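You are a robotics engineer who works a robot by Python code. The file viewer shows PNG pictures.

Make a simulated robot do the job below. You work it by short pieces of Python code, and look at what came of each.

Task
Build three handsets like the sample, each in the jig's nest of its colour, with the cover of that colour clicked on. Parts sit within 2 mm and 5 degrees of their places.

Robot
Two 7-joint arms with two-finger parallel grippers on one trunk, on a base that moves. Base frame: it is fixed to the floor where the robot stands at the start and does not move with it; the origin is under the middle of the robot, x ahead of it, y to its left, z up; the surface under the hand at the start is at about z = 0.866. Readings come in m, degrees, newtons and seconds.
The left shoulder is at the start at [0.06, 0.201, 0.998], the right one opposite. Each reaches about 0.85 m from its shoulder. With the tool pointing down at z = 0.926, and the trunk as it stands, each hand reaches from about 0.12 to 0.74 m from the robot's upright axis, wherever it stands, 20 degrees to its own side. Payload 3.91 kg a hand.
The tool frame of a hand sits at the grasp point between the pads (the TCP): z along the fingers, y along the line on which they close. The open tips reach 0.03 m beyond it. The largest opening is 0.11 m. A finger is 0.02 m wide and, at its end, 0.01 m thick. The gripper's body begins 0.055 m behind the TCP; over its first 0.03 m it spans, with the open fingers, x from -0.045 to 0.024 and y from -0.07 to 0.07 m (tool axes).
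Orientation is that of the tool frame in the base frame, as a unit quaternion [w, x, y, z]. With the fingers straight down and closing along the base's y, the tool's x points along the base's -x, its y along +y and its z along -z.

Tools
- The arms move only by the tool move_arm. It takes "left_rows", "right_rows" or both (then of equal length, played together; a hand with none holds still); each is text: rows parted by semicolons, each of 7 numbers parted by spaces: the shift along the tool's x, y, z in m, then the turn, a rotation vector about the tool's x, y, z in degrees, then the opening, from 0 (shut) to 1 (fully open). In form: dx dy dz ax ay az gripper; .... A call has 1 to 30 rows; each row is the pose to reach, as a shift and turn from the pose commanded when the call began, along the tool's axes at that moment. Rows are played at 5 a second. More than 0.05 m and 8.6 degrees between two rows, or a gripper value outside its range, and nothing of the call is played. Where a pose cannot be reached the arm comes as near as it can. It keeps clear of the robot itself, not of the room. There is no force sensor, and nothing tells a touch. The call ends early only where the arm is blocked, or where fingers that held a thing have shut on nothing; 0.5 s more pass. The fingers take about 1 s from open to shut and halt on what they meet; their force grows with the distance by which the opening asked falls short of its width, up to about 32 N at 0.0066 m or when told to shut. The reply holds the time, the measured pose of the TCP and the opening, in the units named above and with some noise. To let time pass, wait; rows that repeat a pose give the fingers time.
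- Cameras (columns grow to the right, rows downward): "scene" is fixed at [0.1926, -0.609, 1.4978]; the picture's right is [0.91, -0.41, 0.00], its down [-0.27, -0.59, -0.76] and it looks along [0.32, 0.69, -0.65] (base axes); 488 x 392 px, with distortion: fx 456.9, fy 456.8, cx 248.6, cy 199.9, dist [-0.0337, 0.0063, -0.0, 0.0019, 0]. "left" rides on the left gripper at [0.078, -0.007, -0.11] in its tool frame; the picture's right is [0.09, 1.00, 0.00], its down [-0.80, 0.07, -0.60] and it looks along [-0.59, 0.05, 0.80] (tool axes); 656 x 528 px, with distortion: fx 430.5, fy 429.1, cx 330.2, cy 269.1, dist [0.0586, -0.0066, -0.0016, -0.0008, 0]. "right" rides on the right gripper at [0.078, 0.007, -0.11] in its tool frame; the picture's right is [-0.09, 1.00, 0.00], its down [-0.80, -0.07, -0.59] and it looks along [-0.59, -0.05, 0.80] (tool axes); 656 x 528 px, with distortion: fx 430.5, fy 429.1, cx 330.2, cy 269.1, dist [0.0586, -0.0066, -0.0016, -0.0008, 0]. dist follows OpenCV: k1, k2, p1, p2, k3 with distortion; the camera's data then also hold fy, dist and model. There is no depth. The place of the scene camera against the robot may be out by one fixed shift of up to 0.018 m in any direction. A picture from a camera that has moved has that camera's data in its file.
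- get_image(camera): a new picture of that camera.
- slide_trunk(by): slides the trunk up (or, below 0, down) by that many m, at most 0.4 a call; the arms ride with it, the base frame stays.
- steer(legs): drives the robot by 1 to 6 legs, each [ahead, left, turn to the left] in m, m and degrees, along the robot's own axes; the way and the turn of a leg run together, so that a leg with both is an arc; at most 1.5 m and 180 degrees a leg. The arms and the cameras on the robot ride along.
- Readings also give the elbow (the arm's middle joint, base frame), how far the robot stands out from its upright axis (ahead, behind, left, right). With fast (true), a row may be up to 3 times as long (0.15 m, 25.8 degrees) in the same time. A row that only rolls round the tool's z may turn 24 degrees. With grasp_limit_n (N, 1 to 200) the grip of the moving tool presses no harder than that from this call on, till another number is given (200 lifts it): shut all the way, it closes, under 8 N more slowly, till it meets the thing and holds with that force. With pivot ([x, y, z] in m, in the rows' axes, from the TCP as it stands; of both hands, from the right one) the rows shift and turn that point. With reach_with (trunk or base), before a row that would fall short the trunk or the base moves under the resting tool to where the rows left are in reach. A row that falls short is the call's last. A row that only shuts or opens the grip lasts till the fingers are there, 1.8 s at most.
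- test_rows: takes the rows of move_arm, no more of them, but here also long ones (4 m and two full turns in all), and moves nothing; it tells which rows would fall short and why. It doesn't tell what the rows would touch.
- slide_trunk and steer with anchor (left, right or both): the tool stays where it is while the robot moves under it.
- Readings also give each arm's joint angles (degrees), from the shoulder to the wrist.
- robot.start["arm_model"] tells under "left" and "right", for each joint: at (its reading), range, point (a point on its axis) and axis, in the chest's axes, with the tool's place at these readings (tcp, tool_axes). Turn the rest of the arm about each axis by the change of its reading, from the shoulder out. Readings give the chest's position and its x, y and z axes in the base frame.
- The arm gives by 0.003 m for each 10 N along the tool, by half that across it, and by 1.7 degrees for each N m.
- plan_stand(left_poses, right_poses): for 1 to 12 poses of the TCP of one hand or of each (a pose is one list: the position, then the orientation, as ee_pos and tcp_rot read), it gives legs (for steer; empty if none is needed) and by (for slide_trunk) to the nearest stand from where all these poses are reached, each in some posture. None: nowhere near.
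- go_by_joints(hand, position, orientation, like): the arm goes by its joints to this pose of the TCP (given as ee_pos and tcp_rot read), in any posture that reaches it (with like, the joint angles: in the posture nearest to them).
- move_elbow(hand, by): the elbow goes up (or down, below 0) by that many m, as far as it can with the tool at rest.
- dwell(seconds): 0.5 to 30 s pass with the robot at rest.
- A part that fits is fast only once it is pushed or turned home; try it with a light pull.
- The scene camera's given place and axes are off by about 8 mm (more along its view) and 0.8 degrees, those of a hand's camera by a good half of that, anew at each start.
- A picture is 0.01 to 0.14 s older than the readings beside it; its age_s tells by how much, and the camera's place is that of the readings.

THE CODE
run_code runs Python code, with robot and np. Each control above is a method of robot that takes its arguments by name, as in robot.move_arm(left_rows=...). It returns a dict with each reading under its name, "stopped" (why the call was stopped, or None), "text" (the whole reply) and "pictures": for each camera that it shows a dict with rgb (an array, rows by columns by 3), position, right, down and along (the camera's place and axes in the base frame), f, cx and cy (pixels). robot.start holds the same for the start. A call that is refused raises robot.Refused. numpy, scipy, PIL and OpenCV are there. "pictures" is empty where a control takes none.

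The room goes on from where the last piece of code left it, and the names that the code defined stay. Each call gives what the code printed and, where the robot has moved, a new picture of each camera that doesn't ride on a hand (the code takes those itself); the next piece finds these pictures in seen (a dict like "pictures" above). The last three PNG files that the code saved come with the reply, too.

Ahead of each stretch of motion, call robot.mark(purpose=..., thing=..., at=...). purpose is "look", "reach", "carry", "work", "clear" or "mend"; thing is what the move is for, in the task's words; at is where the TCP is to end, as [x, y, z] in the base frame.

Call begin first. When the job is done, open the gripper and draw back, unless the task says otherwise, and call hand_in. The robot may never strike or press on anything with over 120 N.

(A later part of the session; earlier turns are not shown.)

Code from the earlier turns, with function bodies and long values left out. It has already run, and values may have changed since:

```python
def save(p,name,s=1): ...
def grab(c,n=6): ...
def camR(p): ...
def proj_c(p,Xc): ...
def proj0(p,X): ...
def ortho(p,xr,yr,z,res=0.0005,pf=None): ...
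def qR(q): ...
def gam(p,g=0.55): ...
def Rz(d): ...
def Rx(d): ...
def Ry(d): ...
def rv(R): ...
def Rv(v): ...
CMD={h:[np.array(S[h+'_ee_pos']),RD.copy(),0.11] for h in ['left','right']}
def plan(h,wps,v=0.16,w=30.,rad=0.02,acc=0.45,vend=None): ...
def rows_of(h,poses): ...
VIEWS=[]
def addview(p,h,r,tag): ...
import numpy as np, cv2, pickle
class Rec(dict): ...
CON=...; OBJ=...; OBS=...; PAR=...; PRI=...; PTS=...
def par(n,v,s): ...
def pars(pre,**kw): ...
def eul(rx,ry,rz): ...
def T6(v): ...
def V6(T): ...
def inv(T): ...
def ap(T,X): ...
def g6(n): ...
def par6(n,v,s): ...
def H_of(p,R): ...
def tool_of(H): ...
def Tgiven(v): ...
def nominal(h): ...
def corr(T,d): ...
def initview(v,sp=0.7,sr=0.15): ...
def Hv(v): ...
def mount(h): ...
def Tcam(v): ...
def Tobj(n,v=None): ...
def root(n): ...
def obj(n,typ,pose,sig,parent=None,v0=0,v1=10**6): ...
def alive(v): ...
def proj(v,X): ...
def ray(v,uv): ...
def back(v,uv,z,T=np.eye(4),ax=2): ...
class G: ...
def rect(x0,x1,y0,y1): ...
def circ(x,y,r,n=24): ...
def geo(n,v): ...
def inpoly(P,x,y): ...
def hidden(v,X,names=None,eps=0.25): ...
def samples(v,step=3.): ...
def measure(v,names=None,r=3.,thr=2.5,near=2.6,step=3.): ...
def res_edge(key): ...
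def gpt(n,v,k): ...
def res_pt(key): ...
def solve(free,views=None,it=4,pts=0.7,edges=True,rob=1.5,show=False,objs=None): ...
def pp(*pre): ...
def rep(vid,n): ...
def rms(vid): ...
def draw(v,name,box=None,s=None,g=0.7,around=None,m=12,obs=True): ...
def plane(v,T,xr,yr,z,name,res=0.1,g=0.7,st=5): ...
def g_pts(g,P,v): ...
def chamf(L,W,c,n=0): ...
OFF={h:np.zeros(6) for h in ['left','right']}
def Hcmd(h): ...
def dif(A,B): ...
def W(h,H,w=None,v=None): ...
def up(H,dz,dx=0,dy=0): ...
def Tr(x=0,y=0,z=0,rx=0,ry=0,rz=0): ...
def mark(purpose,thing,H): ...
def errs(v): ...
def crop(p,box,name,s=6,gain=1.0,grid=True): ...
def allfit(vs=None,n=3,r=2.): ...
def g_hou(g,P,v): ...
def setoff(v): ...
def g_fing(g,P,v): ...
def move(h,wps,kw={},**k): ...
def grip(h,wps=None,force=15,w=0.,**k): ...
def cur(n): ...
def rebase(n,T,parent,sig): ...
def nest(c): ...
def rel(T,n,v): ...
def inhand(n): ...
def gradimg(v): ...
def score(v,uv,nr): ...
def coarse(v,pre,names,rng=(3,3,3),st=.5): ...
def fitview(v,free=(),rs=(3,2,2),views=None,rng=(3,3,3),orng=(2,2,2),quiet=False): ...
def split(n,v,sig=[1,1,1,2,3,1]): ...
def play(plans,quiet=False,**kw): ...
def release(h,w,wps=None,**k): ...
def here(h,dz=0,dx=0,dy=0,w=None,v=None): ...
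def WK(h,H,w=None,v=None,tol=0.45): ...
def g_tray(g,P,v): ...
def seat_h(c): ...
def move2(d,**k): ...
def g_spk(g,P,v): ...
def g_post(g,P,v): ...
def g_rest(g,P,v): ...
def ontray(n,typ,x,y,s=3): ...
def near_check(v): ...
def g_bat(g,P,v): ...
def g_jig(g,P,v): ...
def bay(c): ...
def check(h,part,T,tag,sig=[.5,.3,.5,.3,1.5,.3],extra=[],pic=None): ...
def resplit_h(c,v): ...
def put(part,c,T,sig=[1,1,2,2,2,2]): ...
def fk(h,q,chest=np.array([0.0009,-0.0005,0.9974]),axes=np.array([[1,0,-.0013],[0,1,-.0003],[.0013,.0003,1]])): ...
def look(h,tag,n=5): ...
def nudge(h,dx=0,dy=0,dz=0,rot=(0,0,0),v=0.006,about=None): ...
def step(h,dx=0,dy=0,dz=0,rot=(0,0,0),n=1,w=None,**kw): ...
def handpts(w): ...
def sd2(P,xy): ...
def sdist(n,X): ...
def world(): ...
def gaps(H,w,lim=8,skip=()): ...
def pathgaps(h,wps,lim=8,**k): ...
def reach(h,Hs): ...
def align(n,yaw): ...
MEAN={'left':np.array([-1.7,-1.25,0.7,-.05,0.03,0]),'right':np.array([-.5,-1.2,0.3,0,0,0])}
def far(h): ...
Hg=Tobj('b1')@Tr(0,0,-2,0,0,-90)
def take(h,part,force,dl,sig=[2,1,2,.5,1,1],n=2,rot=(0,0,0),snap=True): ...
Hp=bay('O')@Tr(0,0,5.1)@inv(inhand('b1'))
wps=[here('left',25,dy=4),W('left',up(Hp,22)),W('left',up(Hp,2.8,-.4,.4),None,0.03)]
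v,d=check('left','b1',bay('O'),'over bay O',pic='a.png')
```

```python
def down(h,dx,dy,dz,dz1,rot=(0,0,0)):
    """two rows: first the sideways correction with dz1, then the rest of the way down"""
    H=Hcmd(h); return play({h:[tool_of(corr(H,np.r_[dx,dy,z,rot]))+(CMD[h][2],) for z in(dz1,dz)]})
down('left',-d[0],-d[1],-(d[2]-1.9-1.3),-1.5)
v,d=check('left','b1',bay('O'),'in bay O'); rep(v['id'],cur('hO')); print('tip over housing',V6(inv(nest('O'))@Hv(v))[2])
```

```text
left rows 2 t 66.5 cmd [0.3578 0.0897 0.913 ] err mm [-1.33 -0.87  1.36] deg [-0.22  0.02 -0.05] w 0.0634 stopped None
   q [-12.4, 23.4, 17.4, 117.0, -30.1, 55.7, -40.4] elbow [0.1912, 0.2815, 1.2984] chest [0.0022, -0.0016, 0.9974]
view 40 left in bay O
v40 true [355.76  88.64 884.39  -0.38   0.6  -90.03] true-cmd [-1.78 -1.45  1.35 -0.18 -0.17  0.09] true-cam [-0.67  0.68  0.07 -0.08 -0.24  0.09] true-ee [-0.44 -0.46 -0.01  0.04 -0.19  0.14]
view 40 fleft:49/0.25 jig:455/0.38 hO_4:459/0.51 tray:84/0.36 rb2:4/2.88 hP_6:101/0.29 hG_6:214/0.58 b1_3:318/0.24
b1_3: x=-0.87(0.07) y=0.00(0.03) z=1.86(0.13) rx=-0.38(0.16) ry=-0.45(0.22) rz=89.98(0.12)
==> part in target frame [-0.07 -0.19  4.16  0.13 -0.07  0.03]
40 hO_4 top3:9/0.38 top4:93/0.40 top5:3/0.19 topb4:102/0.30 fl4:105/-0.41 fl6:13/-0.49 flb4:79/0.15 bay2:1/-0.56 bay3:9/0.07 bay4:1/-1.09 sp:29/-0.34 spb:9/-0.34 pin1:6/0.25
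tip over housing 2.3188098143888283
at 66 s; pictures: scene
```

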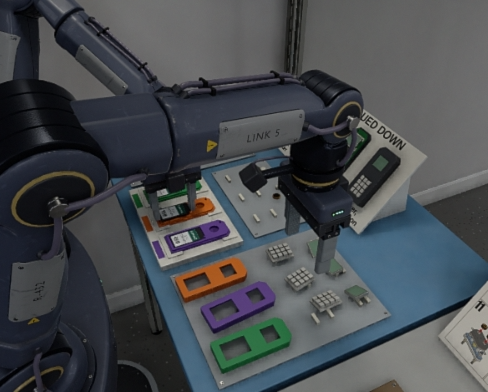

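```python
mark('clear','battery',Hcmd('left'))
release('left',70)
n=put('b1','O',bay('O')@Tr(0,0,-.7))
v=look('left','released b1'); fitview(v,[n],orng=(1,1,1)); d=rel(bay('O'),'b1',v); print('part in bay frame',d); draw(v,'a.png',around=[n],m=30,obs=False)
assert d[2]<-0.2
OFF['left']=np.array([-1.1,-0.5,1.0,0,0.03,-.03])
Hg=Tobj('s1')@Tr(0,0,-1.5,0,0,-60); print(gaps(Hg,27)); mark('reach','speaker',Hg)
wps=[here('left',18),W('left',up(Hg,32),27),W('left',up(Hg,5.5),None,0.04)]
print(pathgaps('left',wps)); move('left',wps)
v=look('left','over s1'); fitview(v,['s1','s2'],orng=None); d=rel(Hv(v),'s1',v); print('part in hand frame',d); pp('s1','s2'); draw(v,'b.png',obs=True)
```

```text
left rows 1 t 67.2 cmd [0.3578 0.0897 0.913 ] err mm [-1.53 -0.77  0.96] deg [-0.22  0.02 -0.05] w 0.0702 stopped None
   q [-12.3, 23.4, 17.4, 117.0, -30.2, 55.6, -40.5] elbow [0.1912, 0.2815, 1.2984] chest [0.0013, -0.0008, 0.9976]
view 41 left released b1
v41 true [355.56  88.77 884.02  -0.28   0.53 -90.11] true-cmd [-1.98 -1.31  0.98 -0.26 -0.27  0.  ] true-cam [-0.81  0.69  0.06 -0.13 -0.3   0.04] true-ee [-0.44 -0.42  0.02 -0.04 -0.29  0.05]
view 41 fleft:77/0.26 jig:446/0.44 hO_4:529/0.43 tray:85/0.36 rb2:4/0.97 hP_6:108/0.32 hG_6:216/0.42 b1_4:212/0.14
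part in bay frame [ 0.2463 -0.1276 -1.2011 -0.514  -0.6931  0.718 ]
{'tray': 2.0, 'po1': -1.7, 's1': 4.7}
(13, {'po1': (-0.4, 12), 'tray': (7.5, 12), 's1': (5.3, 12)})
left rows 13 t 70.7 cmd [0.5824 0.065  0.9029] err mm [-0.76 -1.02  1.44] deg [-0.    0.04  0.07] w 0.0286 stopped None
   q [-13.4, 53.2, 8.6, 64.6, -27.4, 71.5, -30.1] elbow [0.3229, 0.2113, 1.2083] chest [0.0008, -0.0005, 0.9973]
view 42 left over s1
v42 true [582.41  64.52 874.73   0.02   0.04 -59.9 ] true-cmd [ 0.02 -0.5   1.87  0.04  0.04  0.07] true-cam [-0.27 -0.41  0.82  0.06  0.12  0.17] true-ee [0.81 0.52 0.43 0.05 0.01 0.01]
view 42 fleft:75/0.71 tray:221/0.38 po1:38/0.97 rb1:64/0.34 po2:2/0.34 rb2:82/0.84 s1:4/1.29 s2:52/0.53
part in hand frame [-0.549  -0.9602 -4.8812 -0.0413 -0.0165 59.8968]
s1: x=581.30(0.04) y=64.52(0.05) z=869.85(0.04) rx=0.01(0.10) ry=-0.01(0.10) rz=0.00(0.00)
s2: x=594.31(0.08) y=25.40(0.09) z=874.27(0.12) rx=-40.84(1.03) ry=-17.89(1.66) rz=0.00(0.00)
at 71 s; pictures: scene, a.png, b.png
```

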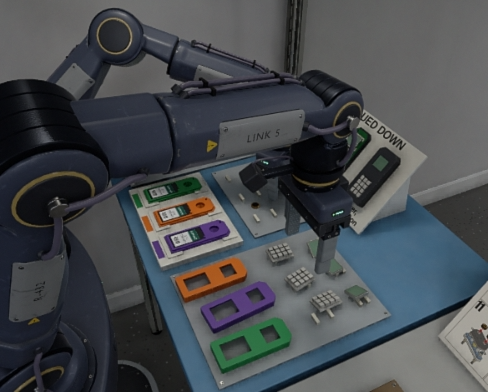

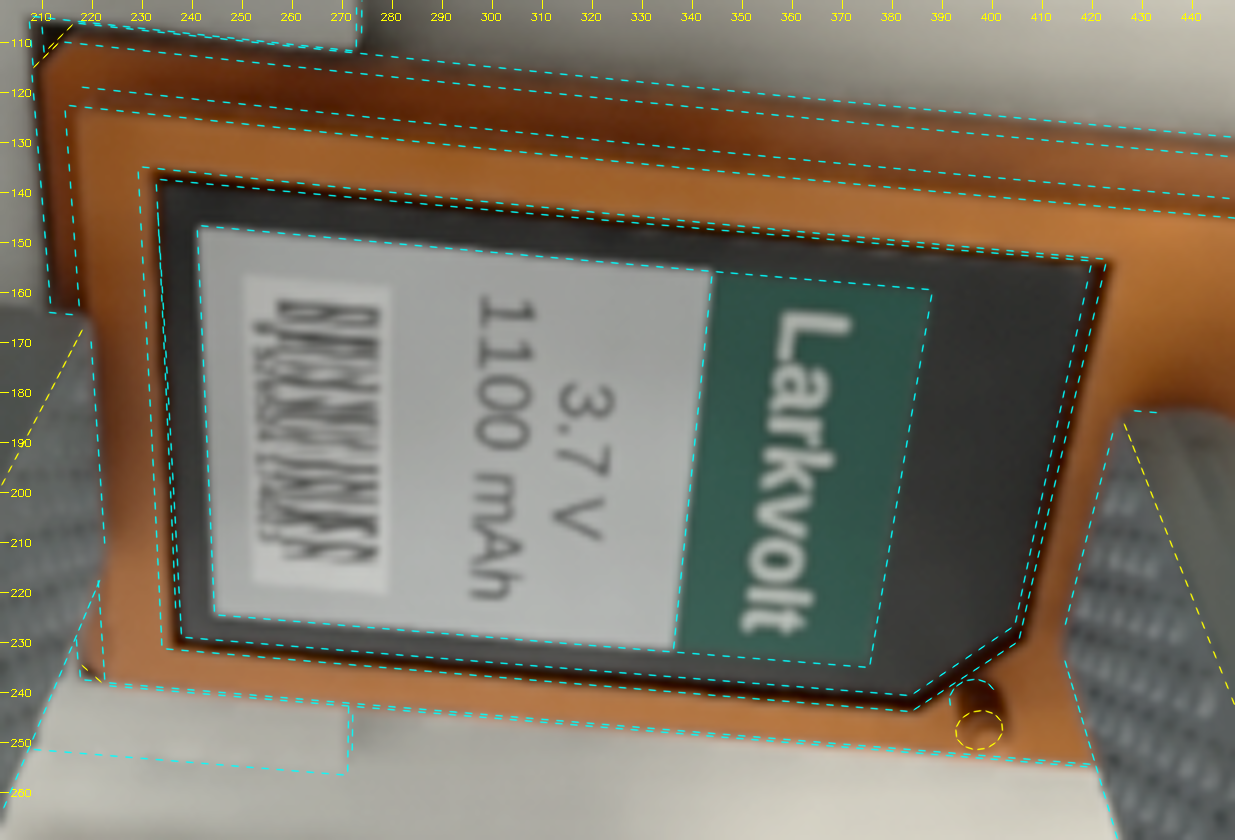

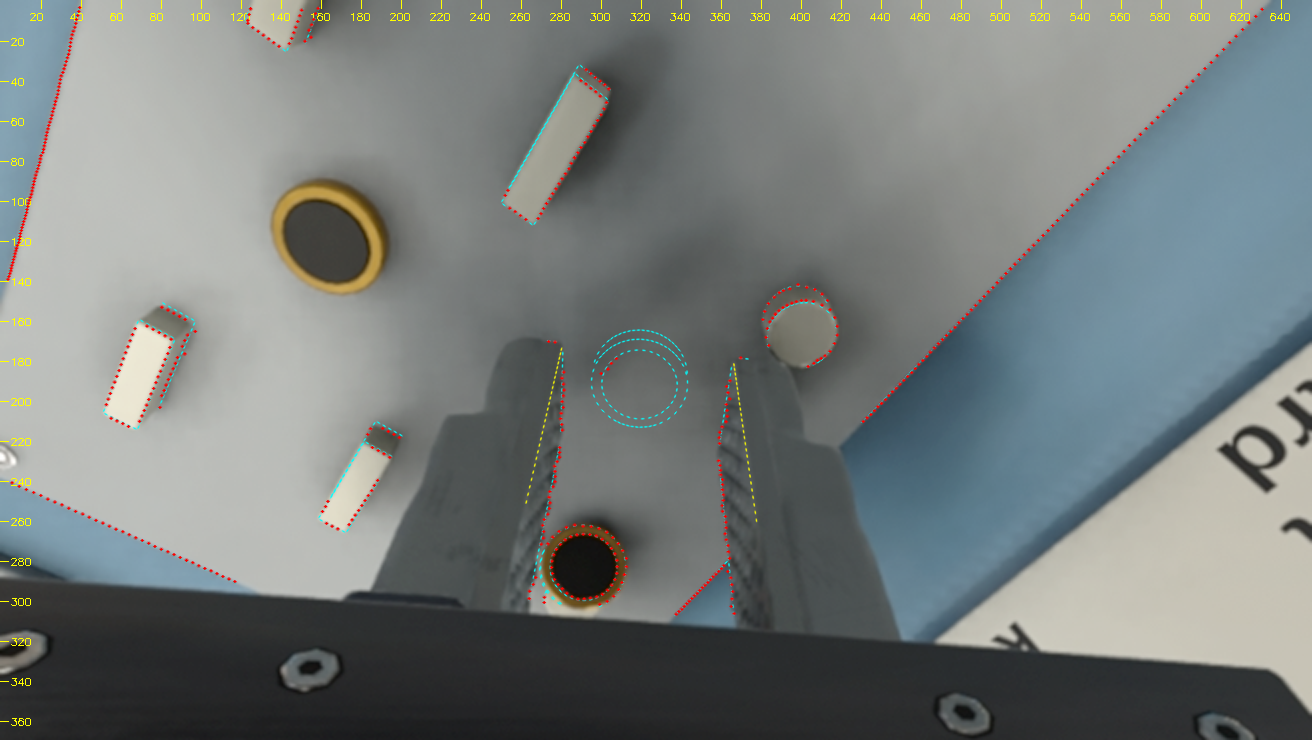

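```python
v=VIEWS[42]
def relocate(part,v,T,sig,parent=None):
    o=cur(part); new=rebase(part,T,parent,sig); OBJ[o]['v1']=v['id']-1; OBJ[new]['v0']=v['id']; OBS.pop((v['id'],o),None); return new
p=back(v,[(163,120.5)],PAR['s1.z'])[0]; print(p)
n=relocate('s1',v,Tr(*p),[5,5,5,3,3,0]); fitview(v,[n],rng=None); pp(n); draw(v,'a.png',around=[n])
PRI[n+'.rx']=(0,.1); PRI[n+'.ry']=(0,.1); CON[n]=lambda n=n:(PAR[n+'.z']-PAR['jig.z']-PAR['traym.z']-PAR['spk.seat'])/.05
allfit([v],n=2); pp(n,'spk','s2','rest','post'); rep(42,n); rep(42,'s2'); print(gaps(Hv(v),28.6))
for yaw in(-90,-75,-60,-45,-30,0): print(yaw,gaps(Tobj(n)@Tr(0,0,-1.5,0,0,yaw),27))
vs=look('scene','scene check',4); draw(vs,'b.png',(200,150,400,340),obs=False)
```

```text
[525.0632  55.5428 869.8528]
v42 true [582.4   64.52 874.74   0.02   0.04 -59.9 ] true-cmd [ 0.02 -0.5   1.87  0.04  0.04  0.07] true-cam [-0.27 -0.41  0.83  0.06  0.12  0.17] true-ee [0.8  0.52 0.44 0.05 0.01 0.01]
view 42 fleft:75/0.71 tray:221/0.39 po1:38/0.95 rb1:64/0.35 po2:2/0.34 rb2:82/0.85 s2:52/0.54 s1_1:119/0.29
s1_1: x=525.23(0.09) y=55.92(0.28) z=870.71(0.60) rx=1.76(0.79) ry=-1.00(0.96) rz=0.00(0.00)
s1_1: x=524.82(0.14) y=55.37(0.14) z=869.92(0.21) rx=0.01(0.10) ry=-0.00(0.10) rz=0.00(0.00)
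spk: r=8.85(0.03) H=4.11(0.09) m=6.96(0.02) mz=0.33(0.05) seat=5.11(0.14)
s2: x=594.02(0.17) y=25.16(0.18) z=874.37(0.22) rx=-41.60(1.04) ry=-17.13(1.76) rz=0.00(0.00)
rest: h=8.12(0.06)
post: r=6.03(0.02)
42 s1_1 top:57/0.13 bot:23/-0.22 mem:37/-0.01
42 s2 top:19/0.23 mem:32/0.24
{'po1': 0.3}
-90 {'tray': 2.1, 's1_1': 4.7}
-75 {'tray': 2.1, 'rb1': 7.3, 's1_1': 4.7}
-60 {'tray': 2.1, 'rb1': 4.5, 's1_1': 4.7}
-45 {'tray': 2.1, 'rb1': 6.1, 'rb2': 6.8, 's1_1': 4.7}
-30 {'tray': 2.1, 'rb1': 5.7, 's1_1': 4.7}
0 {'tray': 2.1, 'rb1': 4.2, 'rb2': 6.9, 's1_1': 4.7}
view 43 scene scene check
at 71 s; pictures: a.png, b.png
```

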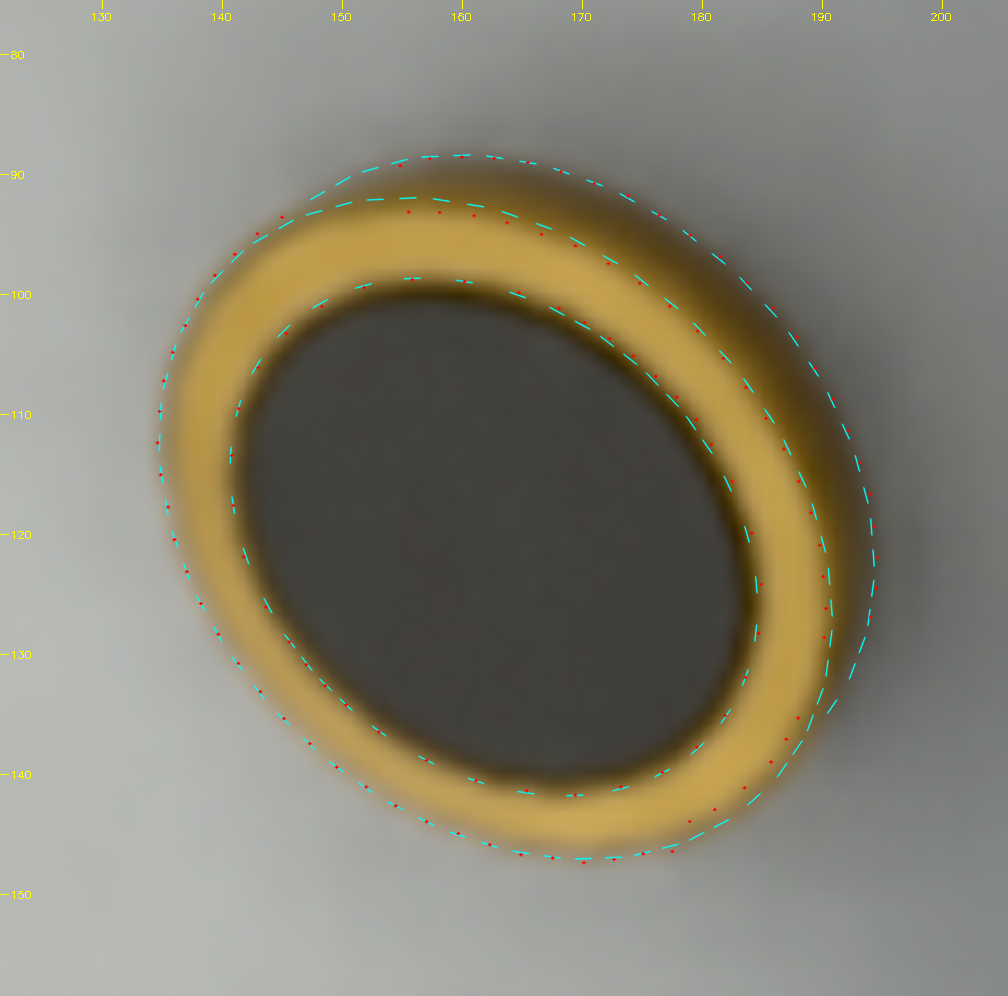

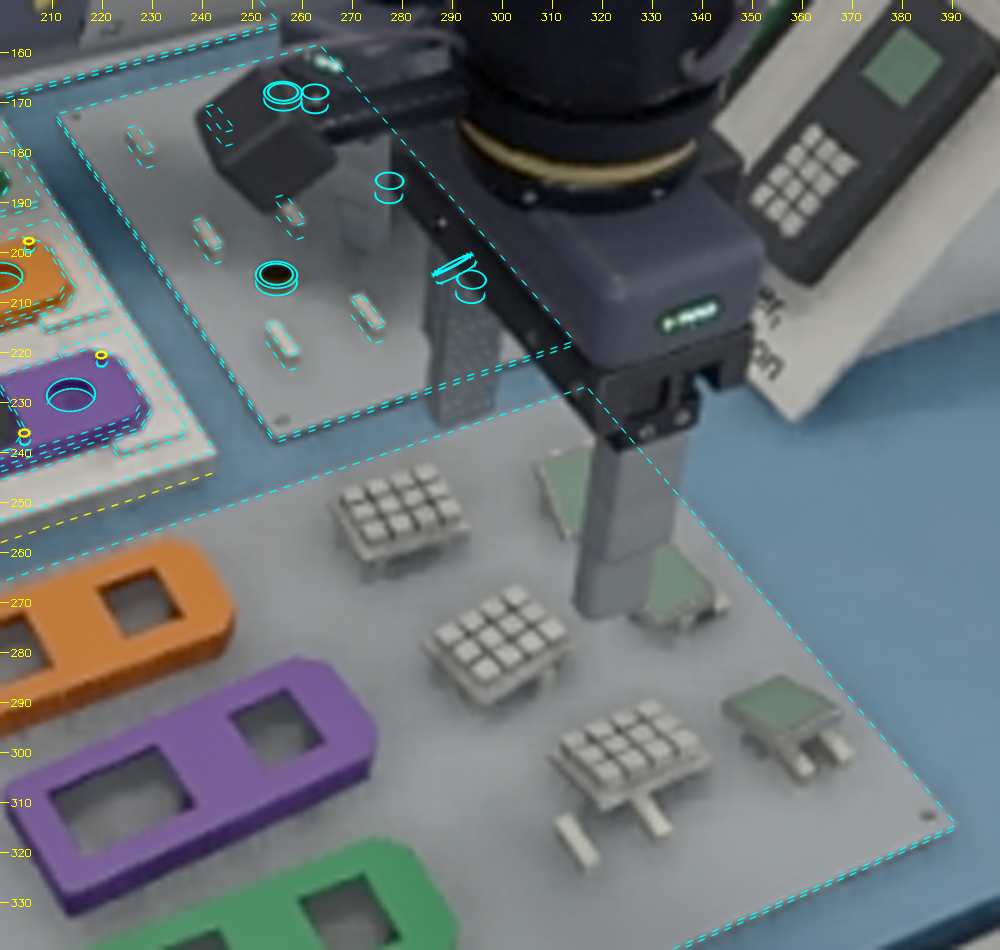

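```python
def go(h,wps,mingap=1.5,skip_first=1,**k):
    n,g=pathgaps(h,wps,**k); print('path',n,g)
    bad={a:b for a,b in g.items() if b[0]<mingap and b[1]>=skip_first}
    assert not bad,bad
    return move(h,wps,**k)
Hg=Tobj(cur('s1'))@Tr(0,0,-1.5,0,0,-42); mark('mend','speaker',Hg)
go('left',[here('left',10),W('left',up(Hg,17),27),W('left',up(Hg,5.5),None,0.04)])
v=look('left','over s1'); fitview(v,[cur('s1')],orng=None); d=rel(Hv(v),'s1',v); print('part in hand frame',d); draw(v,'b.png',obs=True)
```

```text
path 7 {'po1': (7.2, 0), 'tray': (7.6, 6), 'rb1': (6.6, 6), 'rb2': (7.5, 6), 's1_1': (5.3, 6)}
left rows 7 t 72.4 cmd [0.5259 0.0559 0.9029] err mm [-0.2  -1.66  0.28] deg [ 0.31 -0.09 -0.12] w 0.0286 stopped None
   q [-16.8, 45.8, 6.6, 79.8, -26.2, 64.7, -7.0] elbow [0.2921, 0.2169, 1.2453] chest [0.0021, -0.0005, 0.9984]
view 44 left over s1
v44 true [525.42  54.15 874.8    0.16  -0.05 -42.11] true-cmd [-0.5  -1.71  1.89  0.08 -0.11 -0.14] true-cam [-0.09  0.05 -0.29 -0.07 -0.03  0.09] true-ee [-0.34 -0.22  1.6  -0.24 -0.01 -0.02]
view 44 fleft:77/0.68 jig:36/0.46 tray:152/0.23 rb0:36/0.78 po1:36/0.42 rb1:133/0.64 rb2:53/0.38 hP_6:55/0.29 s1_1:92/0.41
part in hand frame [-1.2491  0.5264 -4.8597 -0.0803  0.1316 42.1081]
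at 72 s; pictures: scene, b.png
```

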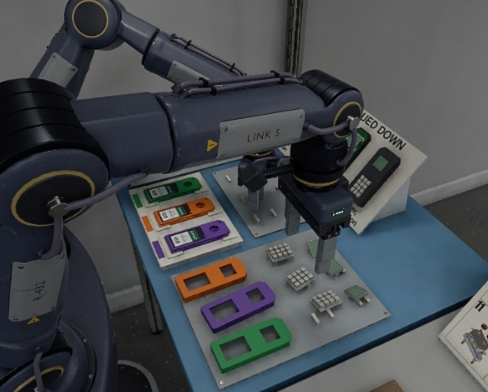

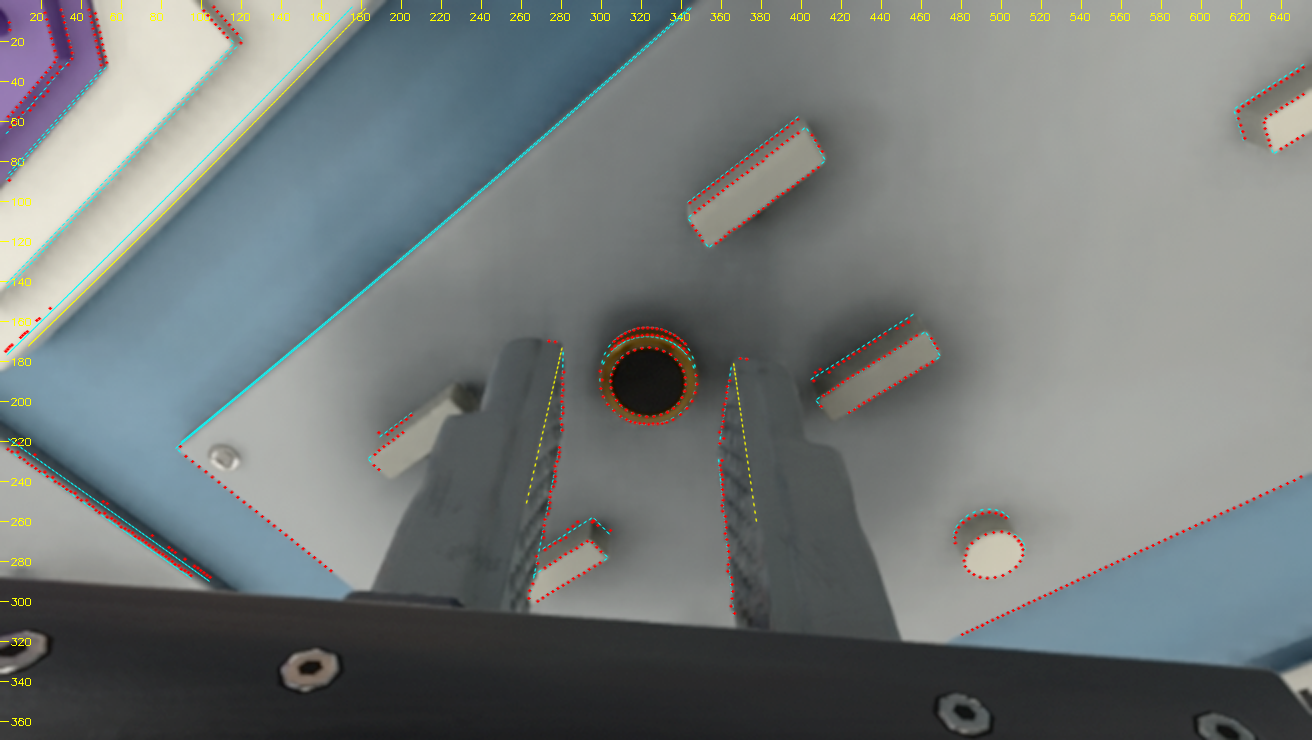

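```python
def take(h,part,force,dl,sig=[2,1,.2,.7,.7,1],n=2,rot=(0,0,0),snap=True):
    """dl: shift in the hand's frame"""
    Tw=Tobj(cur(part)); v0=[q for q in VIEWS if q['hand']==h][-1]; dw=Hv(v0)[:3,:3]@np.array(dl)
    step(h,*dw,rot=rot,n=n,w=0,grasp_limit_n=force)
    def guess(H):
        T=V6(inv(H)@Tw); T[1]=0
        if snap: T[5]=np.round(T[5]/90)*90
        return T
    nn=rebase(part,T6(guess(corr(Hv(v0),np.r_[dw,rot]))),h,sig)
    v=look(h,'held '+part); fitview(v,[nn],orng=(2,1,0),quiet=True)
    T=guess(Hv(v)); print('expected in hand',np.round(T,2)); par6(nn,T,sig); fitview(v,[nn],rng=None,orng=(2,1,0)); pp(nn); return v
mark('reach','speaker',Hg)
v=take('left','s1',10,(d[0],d[1],d[2]-1.6),sig=[2,1,.2,.7,.7,0],snap=False)
assert 0.016<v['w']<0.019
def pocket(c): return Tobj(cur('h'+c))@Tr(PAR['hou.sx'],0,0)
def yawed(T,part,yaw):
    """hand pose that puts the round part at T with the hand at that yaw"""
    Hh=T@inv(inhand(part)); return T@Tr(rz=yaw-V6(Hh)[5])@inv(inhand(part))
OFF['left']=np.array([-1.5,-1.25,0.9,-.05,0,0])
Hp=yawed(pocket('O')@Tr(0,0,5.1),'s1',0); mark('carry','speaker',up(Hp,-2))
go('left',[here('left',32),W('left',up(Hp,20)),W('left',up(Hp,2.8),None,0.03)])
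v,d=check('left','s1',pocket('O'),'over pocket O',sig=[.5,.3,.15,.5,.5,0],pic='a.png'); rep(v['id'],cur('hO'))
```

```text
left rows 3 t 74.5 cmd [0.5253 0.0571 0.8965] err mm [-2.35 -0.6   1.94] deg [ 0.35  0.01 -0.12] w 0.0169 stopped None
   q [-16.5, 46.0, 6.4, 80.7, -26.4, 63.6, -6.9] elbow [0.2921, 0.2164, 1.2426] chest [0.0021, -0.0005, 0.9984]
view 45 left held s1
expected in hand [ 1.13  0.    1.85 -0.08  0.07 42.18]
v45 true [523.69  55.78 868.1    0.11  -0.   -42.18] true-cmd [-1.68 -1.33  1.64  0.08 -0.05 -0.21] true-cam [-0.26 -0.8  -0.08 -0.14 -0.11  0.03] true-ee [ 0.68 -0.91 -0.3  -0.28 -0.06 -0.09]
view 45 fleft:62/0.82 jig:47/0.32 tray:113/0.16 rb0:28/1.45 po1:35/0.40 rb1:138/0.65 rb2:62/0.31 hP_6:55/0.32 s1_2:85/0.16
s1_2: x=1.27(0.11) y=-0.04(0.05) z=1.88(0.19) rx=-0.30(0.59) ry=-0.09(0.58) rz=42.18(0.00)
path 13 {'hO_4': (4.5, 12)}
left rows 13 t 77.4 cmd [0.4121 0.0906 0.9174] err mm [-2.1  -0.33  1.29] deg [ 0.02  0.08 -0.11] w 0.0169 stopped None
   q [-25.1, 27.9, -2.7, 106.6, -21.2, 55.7, 36.2] elbow [0.2008, 0.2398, 1.3007] chest [0.0017, -0.0004, 0.9984]
view 46 left over pocket O
v46 true [410.72  89.34 889.25   0.31   0.23  -0.19] true-cmd [-1.24 -1.46  1.85 -0.02 -0.04 -0.19] true-cam [ 0.05 -0.18 -0.7   0.06 -0.13  0.1 ] true-ee [ 0.9  -1.14  0.55 -0.04 -0.12 -0.08]
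view 46 fleft:54/0.67 jig:378/0.31 hO_4:322/0.20 tray:62/0.40 b2_4:165/0.40 hP_6:470/0.29 b0_8:157/0.50 hG_6:468/0.30 b1_4:129/1.19 s1_3:91/0.40
s1_3: x=1.18(0.09) y=-0.05(0.06) z=1.90(0.14) rx=-0.17(0.47) ry=-0.11(0.46) rz=42.18(0.00)
==> part in target frame [ 0.17 -0.22  8.87  0.13 -0.07 42.06]
46 hO_4 top0:60/0.24 top4:62/-0.01 fl0:69/0.04 fl4:69/0.04 bay0:2/-0.48 bay1:6/-1.69 bay2:9/-2.00 bay3:26/0.17 sp:18/1.94 pin2:1/-1.52
at 77 s; pictures: scene, a.png
```

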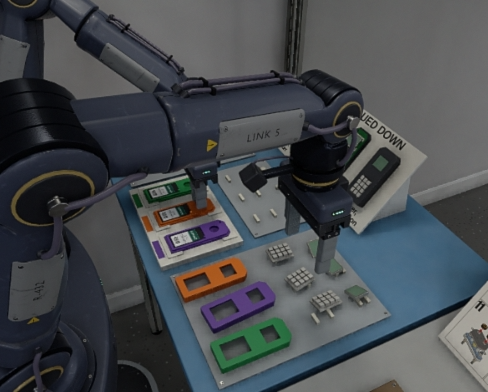

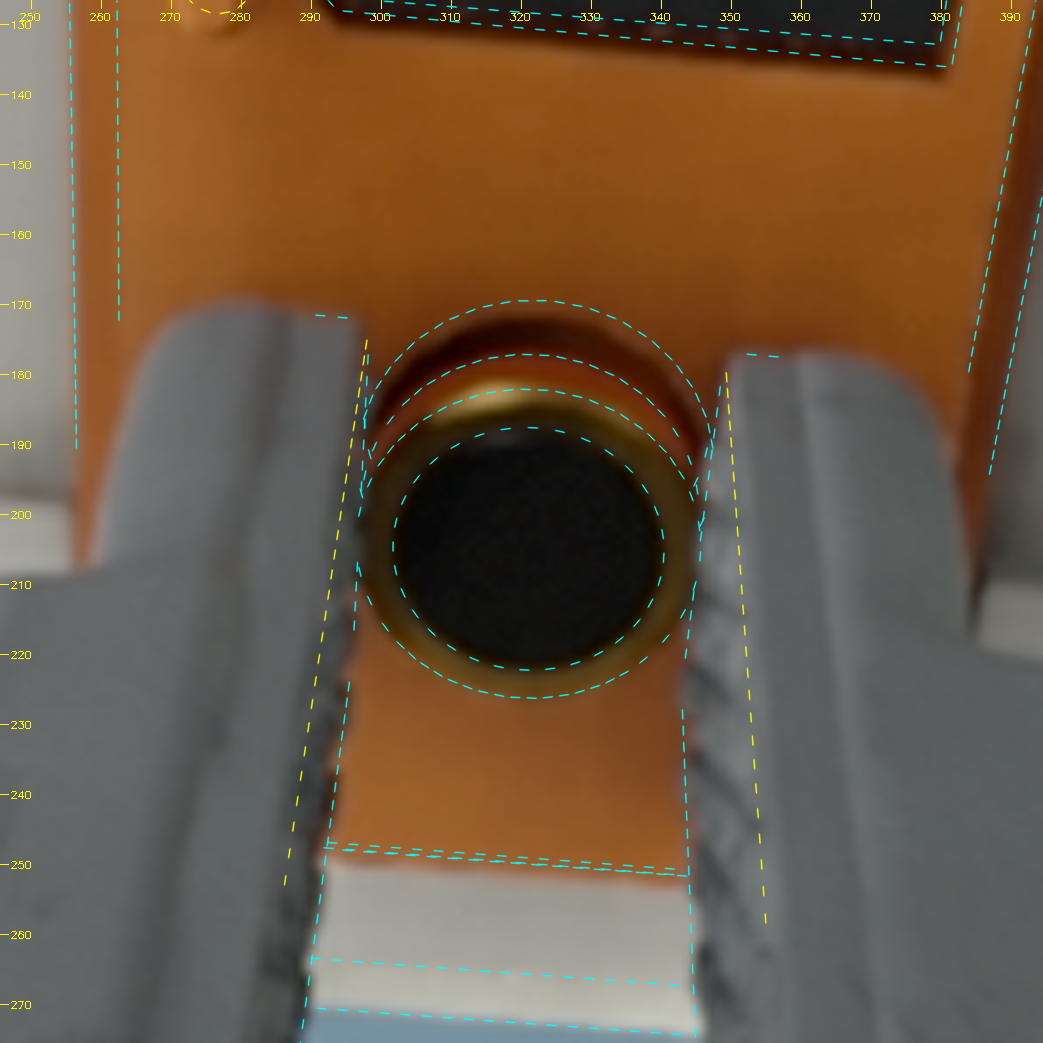

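```python
v=VIEWS[46]
T=inv(Tobj('jig'))@Tobj('hO_4'); n=relocate('hO',VIEWS[41],T,[.7,.5,5,.05,.05,.4],'jig'); CON[n]=lambda n=n:(PAR[n+'.z']-PAR['hou.H'])/.03
for k in list(OBS):
    if k[1]=='hO_4' and k[0]>=41: del OBS[k]
PAR[n+'.x']+=.7
par('bat.seat',-.8,.3)
for b in('b0','b1','b2'):
    m=cur(b); par(m+'.rx',0,.1); par(m+'.ry',0,.1); CON[m]=lambda m=m:(PAR[m+'.z']-PAR['hou.H']-PAR['bat.seat'])/.05
allfit([VIEWS[41],v],n=2); pp(n,'hP_6','hG_6','bat'); rep(46,n); d=rel(pocket('O'),'s1',v); print(d)
def check(h,part,c,Tf,tag,sig=[.5,.3,.5,.3,1.5,.3],extra=[],pic=None):
    v=look(h,tag); n=split(part,v,sig); hn=resplit_h(c,v); ex=[split(e,v,[.6,.6,.05,.05,.05,.6]) for e in extra]
    fitview(v,[n],orng=(1,1,min(1,round(sig[2]*2)/2)),quiet=True); fitview(v,[n,hn]+ex,rng=None,orng=None); pp(n,hn); rep(v['id'],hn)
    d=rel(Tf(c),part,v); print('==> part in target frame',np.round(d,2),' tips over housing %.2f'%V6(inv(Tobj(hn))@Hv(v))[2])
    if pic: draw(v,pic,around=[n],m=50,obs=False)
    return v,d
down('left',-d[0],-d[1],-(d[2]-5.7),-1.6)
v,d=check('left','s1','O',pocket,'rim pocket O',sig=[.5,.3,.1,.5,.5,0],extra=['b1'])
```

```text
hO_5: x=0.45(0.04) y=-0.35(0.02) z=8.22(0.03) rx=0.15(0.05) ry=-0.01(0.04) rz=0.07(0.03)
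hP_6: x=0.48(0.03) y=-79.48(0.05) z=8.21(0.03) rx=0.02(0.04) ry=0.02(0.04) rz=-0.05(0.03)
hG_6: x=0.52(0.04) y=79.52(0.05) z=8.17(0.04) rx=-0.01(0.04) ry=-0.04(0.04) rz=0.04(0.02)
bat: L=31.83(0.03) W=17.77(0.02) c=6.93(0.03) H=4.76(0.06) l0=-29.10(0.03) l1=6.02(0.02) l2=21.23(0.03) lw=15.13(0.01) lz=0.59(0.03) seat=-0.62(0.06)
46 hO_5 top0:59/0.26 top4:62/-0.13 fl0:68/0.05 fl4:68/-0.06 bay0:2/-0.46 bay1:7/-0.15 bay2:28/0.03 bay3:17/-0.02 bayb3:1/2.06 sp:22/0.16 pin2:2/0.17
[-0.746  -0.2333  8.9777  0.1536 -0.0281 41.9869]
left rows 2 t 78.3 cmd [0.4128 0.0909 0.9141] err mm [-1.64 -2.56  1.57] deg [ 0.02  0.08 -0.23] w 0.0169 stopped None
   q [-25.1, 28.4, -2.7, 106.7, -21.3, 55.2, 36.3] elbow [0.2071, 0.2387, 1.3006] chest [0.0017, -0.0004, 0.9984]
view 47 left rim pocket O
v47 true [411.26  88.62 885.89   0.32   0.3   -0.24] true-cmd [-1.45 -2.41  1.76 -0.01  0.04 -0.24] true-cam [-0.04 -0.18 -0.15 -0.12 -0.08 -0.05] true-ee [ 0.24  0.14  0.19 -0.03 -0.04 -0.01]
view 47 fleft:58/0.73 jig:394/0.33 tray:62/0.23 b2_4:192/0.38 hP_6:493/0.19 b0_8:144/0.23 hG_6:528/0.24 s1_4:78/0.36 hO_6:337/0.15 b1_5:146/0.19
s1_4: x=1.05(0.07) y=-0.07(0.06) z=1.89(0.10) rx=-0.24(0.46) ry=-0.22(0.46) rz=42.18(0.00)
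hO_6: x=0.47(0.03) y=-0.29(0.02) z=8.19(0.03) rx=0.14(0.05) ry=-0.02(0.05) rz=0.07(0.06)
47 hO_6 top0:54/0.64 top4:66/-0.06 fl0:67/-0.08 fl4:72/0.02 bay0:2/-0.54 bay1:7/-0.06 bay2:29/0.08 bay3:25/0.05 bayb3:1/0.45 sp:12/0.02 pin2:2/0.19
==> part in target frame [-0.24 -1.12  5.6   0.14 -0.09 41.95]  tips over housing 3.72
at 78 s; pictures: scene
```

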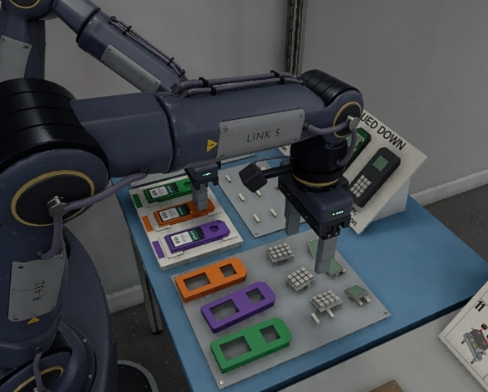

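```python
down('left',-d[0],-d[1],-2.1,-.1)
v,d=check('left','s1','O',pocket,'in pocket O',sig=[.5,.3,.1,.5,1.5,0],extra=['b1'])
```

```text
left rows 2 t 79.1 cmd [0.4131 0.092  0.912 ] err mm [-3.08 -1.19  0.17] deg [-0.1   0.08 -0.23] w 0.017 stopped None
   q [-24.8, 28.4, -2.8, 107.0, -21.4, 54.7, 36.1] elbow [0.2075, 0.2408, 1.3026] chest [0.0005, 0.0008, 0.9981]
view 48 left in pocket O
v48 true [410.9   90.41 883.76   0.27   0.25  -0.27] true-cmd [-2.04 -1.75  1.73 -0.06 -0.02 -0.27] true-cam [-0.91  0.16  0.91 -0.13 -0.05 -0.03] true-ee [ 1.08 -0.51  1.56  0.04 -0.09 -0.04]
view 48 fleft:52/0.75 jig:389/0.34 tray:57/0.27 b2_4:169/0.31 hP_6:515/0.21 b0_8:151/0.20 hG_6:534/0.26 s1_5:66/0.34 hO_7:338/0.14 b1_6:162/0.31
s1_5: x=1.08(0.08) y=-0.07(0.07) z=1.89(0.10) rx=-0.30(0.47) ry=-1.15(0.90) rz=42.18(0.00)
hO_7: x=0.20(0.04) y=-0.20(0.02) z=8.18(0.03) rx=0.14(0.05) ry=-0.02(0.05) rz=0.09(0.06)
48 hO_7 top0:66/0.48 top4:62/-0.06 fl0:69/0.00 fl4:70/0.05 bay0:2/-0.34 bay1:8/-0.13 bay2:29/0.03 bay3:25/0.06 sp:4/-0.30 pin2:3/-0.41
==> part in target frame [-0.3   0.55  3.47  0.   -1.03 41.89]  tips over housing 1.58
at 79 s; pictures: scene
```

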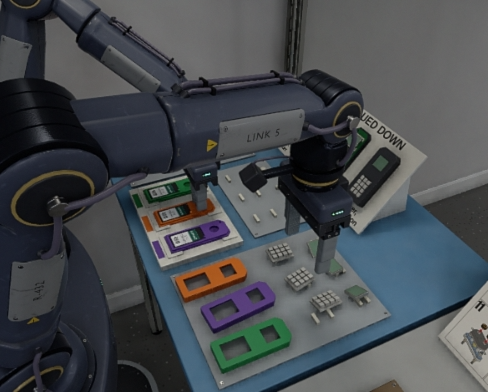

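```python
def let_go(h,part,c,Tf,z,w,sig=[1,1,2,3,3,2],extra=[],thing='',pic='a.png',rz=0):
    mark('clear',thing,Hcmd(h)); release(h,w)
    n=put(part,c,Tf(c)@Tr(0,0,z,0,0,rz),sig)
    v=look(h,'released '+part); hn=resplit_h(c,v); ex=[split(e,v,[.6,.6,.05,.05,.05,.6]) for e in extra]
    fitview(v,[n],orng=(1,1,0),quiet=True); fitview(v,[n,hn]+ex,rng=None,orng=None); d=rel(Tf(c),part,v); print('==> released part in target frame',np.round(d,2)); rep(v['id'],n)
    draw(v,pic,around=[n],m=25,obs=False); return v,d
v,d=let_go('left','s1','O',pocket,-.6,25,[1,1,1,3,3,0],['b1'],'speaker')
assert d[2]<0.3 and abs(d[3])<4 and abs(d[4])<4
for yaw in(-50,-40,-30): print(yaw,gaps(Tobj('s0')@Tr(0,0,-1.5,0,0,yaw),26),gaps(Tobj('s0')@Tr(0,0,-1.5,0,0,yaw),17.5))
OFF['left']=np.array([-1.1,-1.2,1.2,0,0.0,-.1])
Hg=Tobj('s0')@Tr(0,0,-1.5,0,0,-38); mark('reach','speaker',Hg)
go('left',[here('left',18),W('left',up(Hg,32),26),W('left',up(Hg,6),None,0.04)])
v=look('left','over s0'); fitview(v,['s0'],orng=None); d=rel(Hv(v),'s0',v); print('part in hand frame',d); draw(v,'b.png',obs=True)
```

```text
left rows 1 t 79.9 cmd [0.4131 0.092  0.912 ] err mm [-2.78 -0.79  0.17] deg [-0.1   0.08 -0.23] w 0.025 stopped None
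   q [-24.7, 28.4, -2.8, 107.0, -21.4, 54.7, 36.0] elbow [0.2075, 0.2408, 1.3026] chest [0.0005, 0.0008, 0.998]
view 49 left released s1
v49 true [411.16  90.8  883.74   0.22   0.29  -0.27] true-cmd [-1.78 -1.36  1.71 -0.11  0.03 -0.27] true-cam [-0.88  0.19  0.83 -0.13 -0.03 -0.03] true-ee [ 1.04 -0.52  1.54 -0.01 -0.05 -0.04]
view 49 fleft:72/0.56 jig:381/0.37 tray:61/0.31 b2_4:163/0.31 hP_6:516/0.22 b0_8:151/0.22 hG_6:534/0.27 s1_6:45/0.21 hO_8:342/0.15 b1_7:160/0.27
==> released part in target frame [-0.29 -0.57 -0.83 -0.66  1.04  0.07]
49 s1_6 top:13/0.14 mem:32/-0.09
-50 {'tray': 1.9, 'po0': 5.1, 's0': 4.1} {'tray': 1.9, 'po0': 1.6, 's0': -0.2}
-40 {'tray': 1.9, 'po0': 7.6, 's0': 4.1} {'tray': 1.9, 'po0': 3.9, 's0': -0.2}
-30 {'tray': 1.9, 'po0': 6.2, 's0': 4.1} {'tray': 1.9, 'po0': 2.6, 's0': -0.2}
path 12 {'tray': (7.9, 11), 's0': (5.1, 11)}
left rows 12 t 82.7 cmd [0.5867 0.1755 0.903 ] err mm [-0.46 -0.17 -0.88] deg [0.08 0.22 0.09] w 0.0249 stopped None
   q [-4.9, 46.9, 3.4, 69.1, -24.1, 68.6, -20.7] elbow [0.3041, 0.2605, 1.2228] chest [0.0024, -0.0001, 0.9976]
view 50 left over s0
v50 true [584.55 174.8  873.11  -0.     0.19 -37.76] true-cmd [-2.11 -0.67  0.13  0.12  0.16  0.14] true-cam [-0.17 -1.36 -0.25  0.05 -0.01  0.07] true-ee [-1.53 -0.54  1.01  0.04 -0.06  0.05]
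view 50 fleft:78/0.71 tray:106/0.20 po0:27/0.88 rb0:103/0.20 rb1:60/0.45 s0:87/0.21
part in hand frame [ 1.1109  0.2073 -3.4176 -0.13   -0.1739 37.7619]
at 83 s; pictures: scene, a.png, b.png
```

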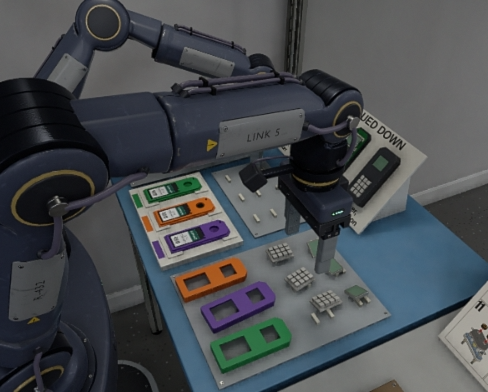

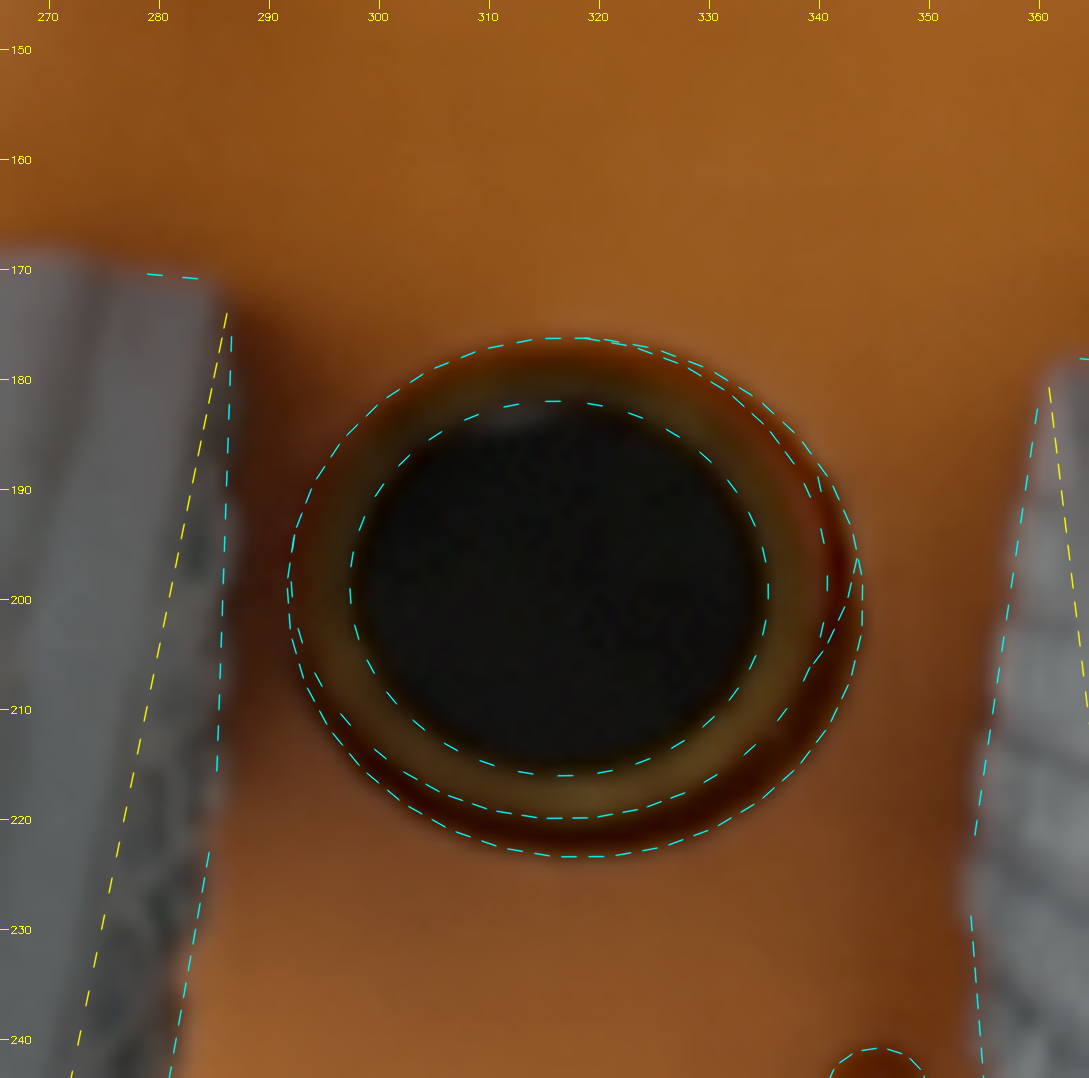

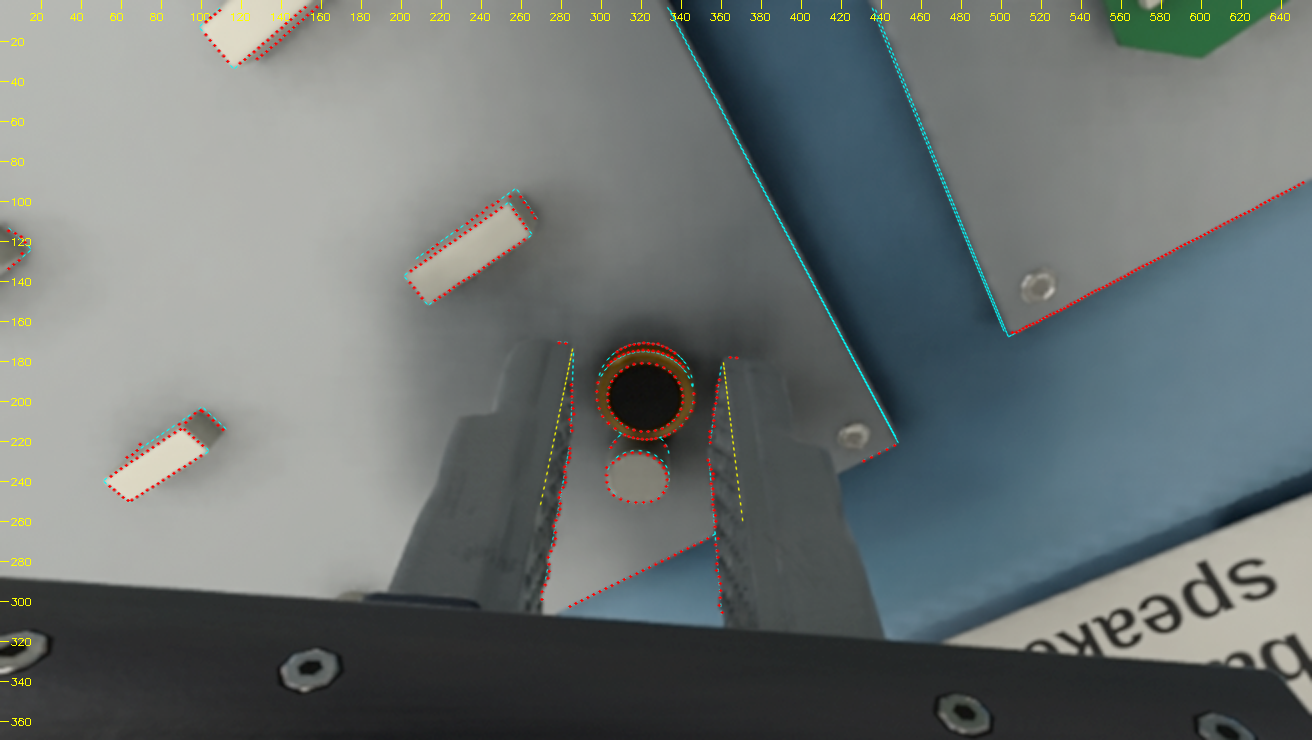

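```python
v=take('left','s0',10,(d[0]-.6,d[1],d[2]-1.6),sig=[2,1,.2,.7,.7,0],snap=False)
assert 0.016<v['w']<0.019
OFF['left']=np.array([-1.6,-1.25,1.1,-.05,0,-.1])
Hp=yawed(pocket('G')@Tr(0,0,5.1),'s0',0); mark('carry','speaker',up(Hp,-2))
go('left',[here('left',32,-9,7),W('left',up(Hp,20)),W('left',up(Hp,2.2),None,0.03)])
v,d=check('left','s0','G',pocket,'over pocket G',sig=[.5,.3,.15,.5,1,0],extra=['b0'],pic='a.png')
```

```text
left rows 3 t 84.5 cmd [0.5872 0.1753 0.898 ] err mm [-2.47 -0.83  0.34] deg [-0.21  0.08  0.2 ] w 0.0172 stopped None
   q [-4.8, 47.0, 3.4, 69.6, -24.1, 67.7, -20.6] elbow [0.307, 0.2582, 1.2222] chest [0.0023, -0.0001, 0.9976]
view 51 left held s0
expected in hand [ 0.7   0.    0.74  0.08  0.07 37.75]
v51 true [584.7  174.33 868.95  -0.02  -0.12 -37.75] true-cmd [-2.48 -1.    0.99 -0.09 -0.08  0.15] true-cam [-0.12  0.38 -0.34  0.16  0.    0.13] true-ee [ 0.04 -0.06  0.65  0.13 -0.16 -0.05]
view 51 fleft:63/0.76 tray:97/0.19 po0:28/0.66 rb0:108/0.26 rb1:57/0.31 s0_1:75/0.25
s0_1: x=0.25(0.11) y=0.04(0.06) z=0.79(0.19) rx=-0.25(0.60) ry=-0.50(0.57) rz=37.75(0.00)
path 12 {'po0': (4.1, 0), 'hG_6': (4.9, 11)}
left rows 12 t 87.3 cmd [0.4143 0.1707 0.9176] err mm [-1.42 -0.42  0.53] deg [ 0.08 -0.03 -0.33] w 0.0172 stopped None
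   q [-15.3, 21.9, -4.7, 109.4, -22.0, 55.1, 24.5] elbow [0.1813, 0.2776, 1.3034] chest [0.0019, -0.0001, 0.9976]
view 52 left over pocket G
v52 true [413.03 170.21 889.3    0.02   0.33  -0.23] true-cmd [-1.03 -0.47  1.74  0.1  -0.15 -0.33] true-cam [ 0.24 -1.03 -0.75 -0.09 -0.01 -0.04] true-ee [ 0.37 -0.09  1.2   0.02 -0.13  0.  ]
view 52 fleft:48/0.60 jig:307/0.21 tray:124/0.11 s1_6:41/0.78 hO_8:411/0.28 b1_7:127/0.38 s0_2:84/0.34 hG_7:304/0.24 b0_9:123/0.36
s0_2: x=0.16(0.09) y=0.01(0.06) z=0.84(0.15) rx=-0.52(0.47) ry=-1.90(0.73) rz=37.75(0.00)
hG_7: x=0.47(0.06) y=79.56(0.03) z=8.19(0.03) rx=-0.01(0.05) ry=-0.04(0.05) rz=0.04(0.07)
52 hG_7 top0:64/0.27 top4:60/-0.34 fl0:69/-0.05 fl4:68/0.07 bay0:2/-0.45 bay1:7/-0.07 bay2:1/-0.23 bay3:9/0.15 sp:22/-0.13 pin2:2/-0.47
==> part in target frame [ 0.54  0.7   7.97 -0.24 -1.62 37.56]  tips over housing 7.13
at 87 s; pictures: scene, a.png
```

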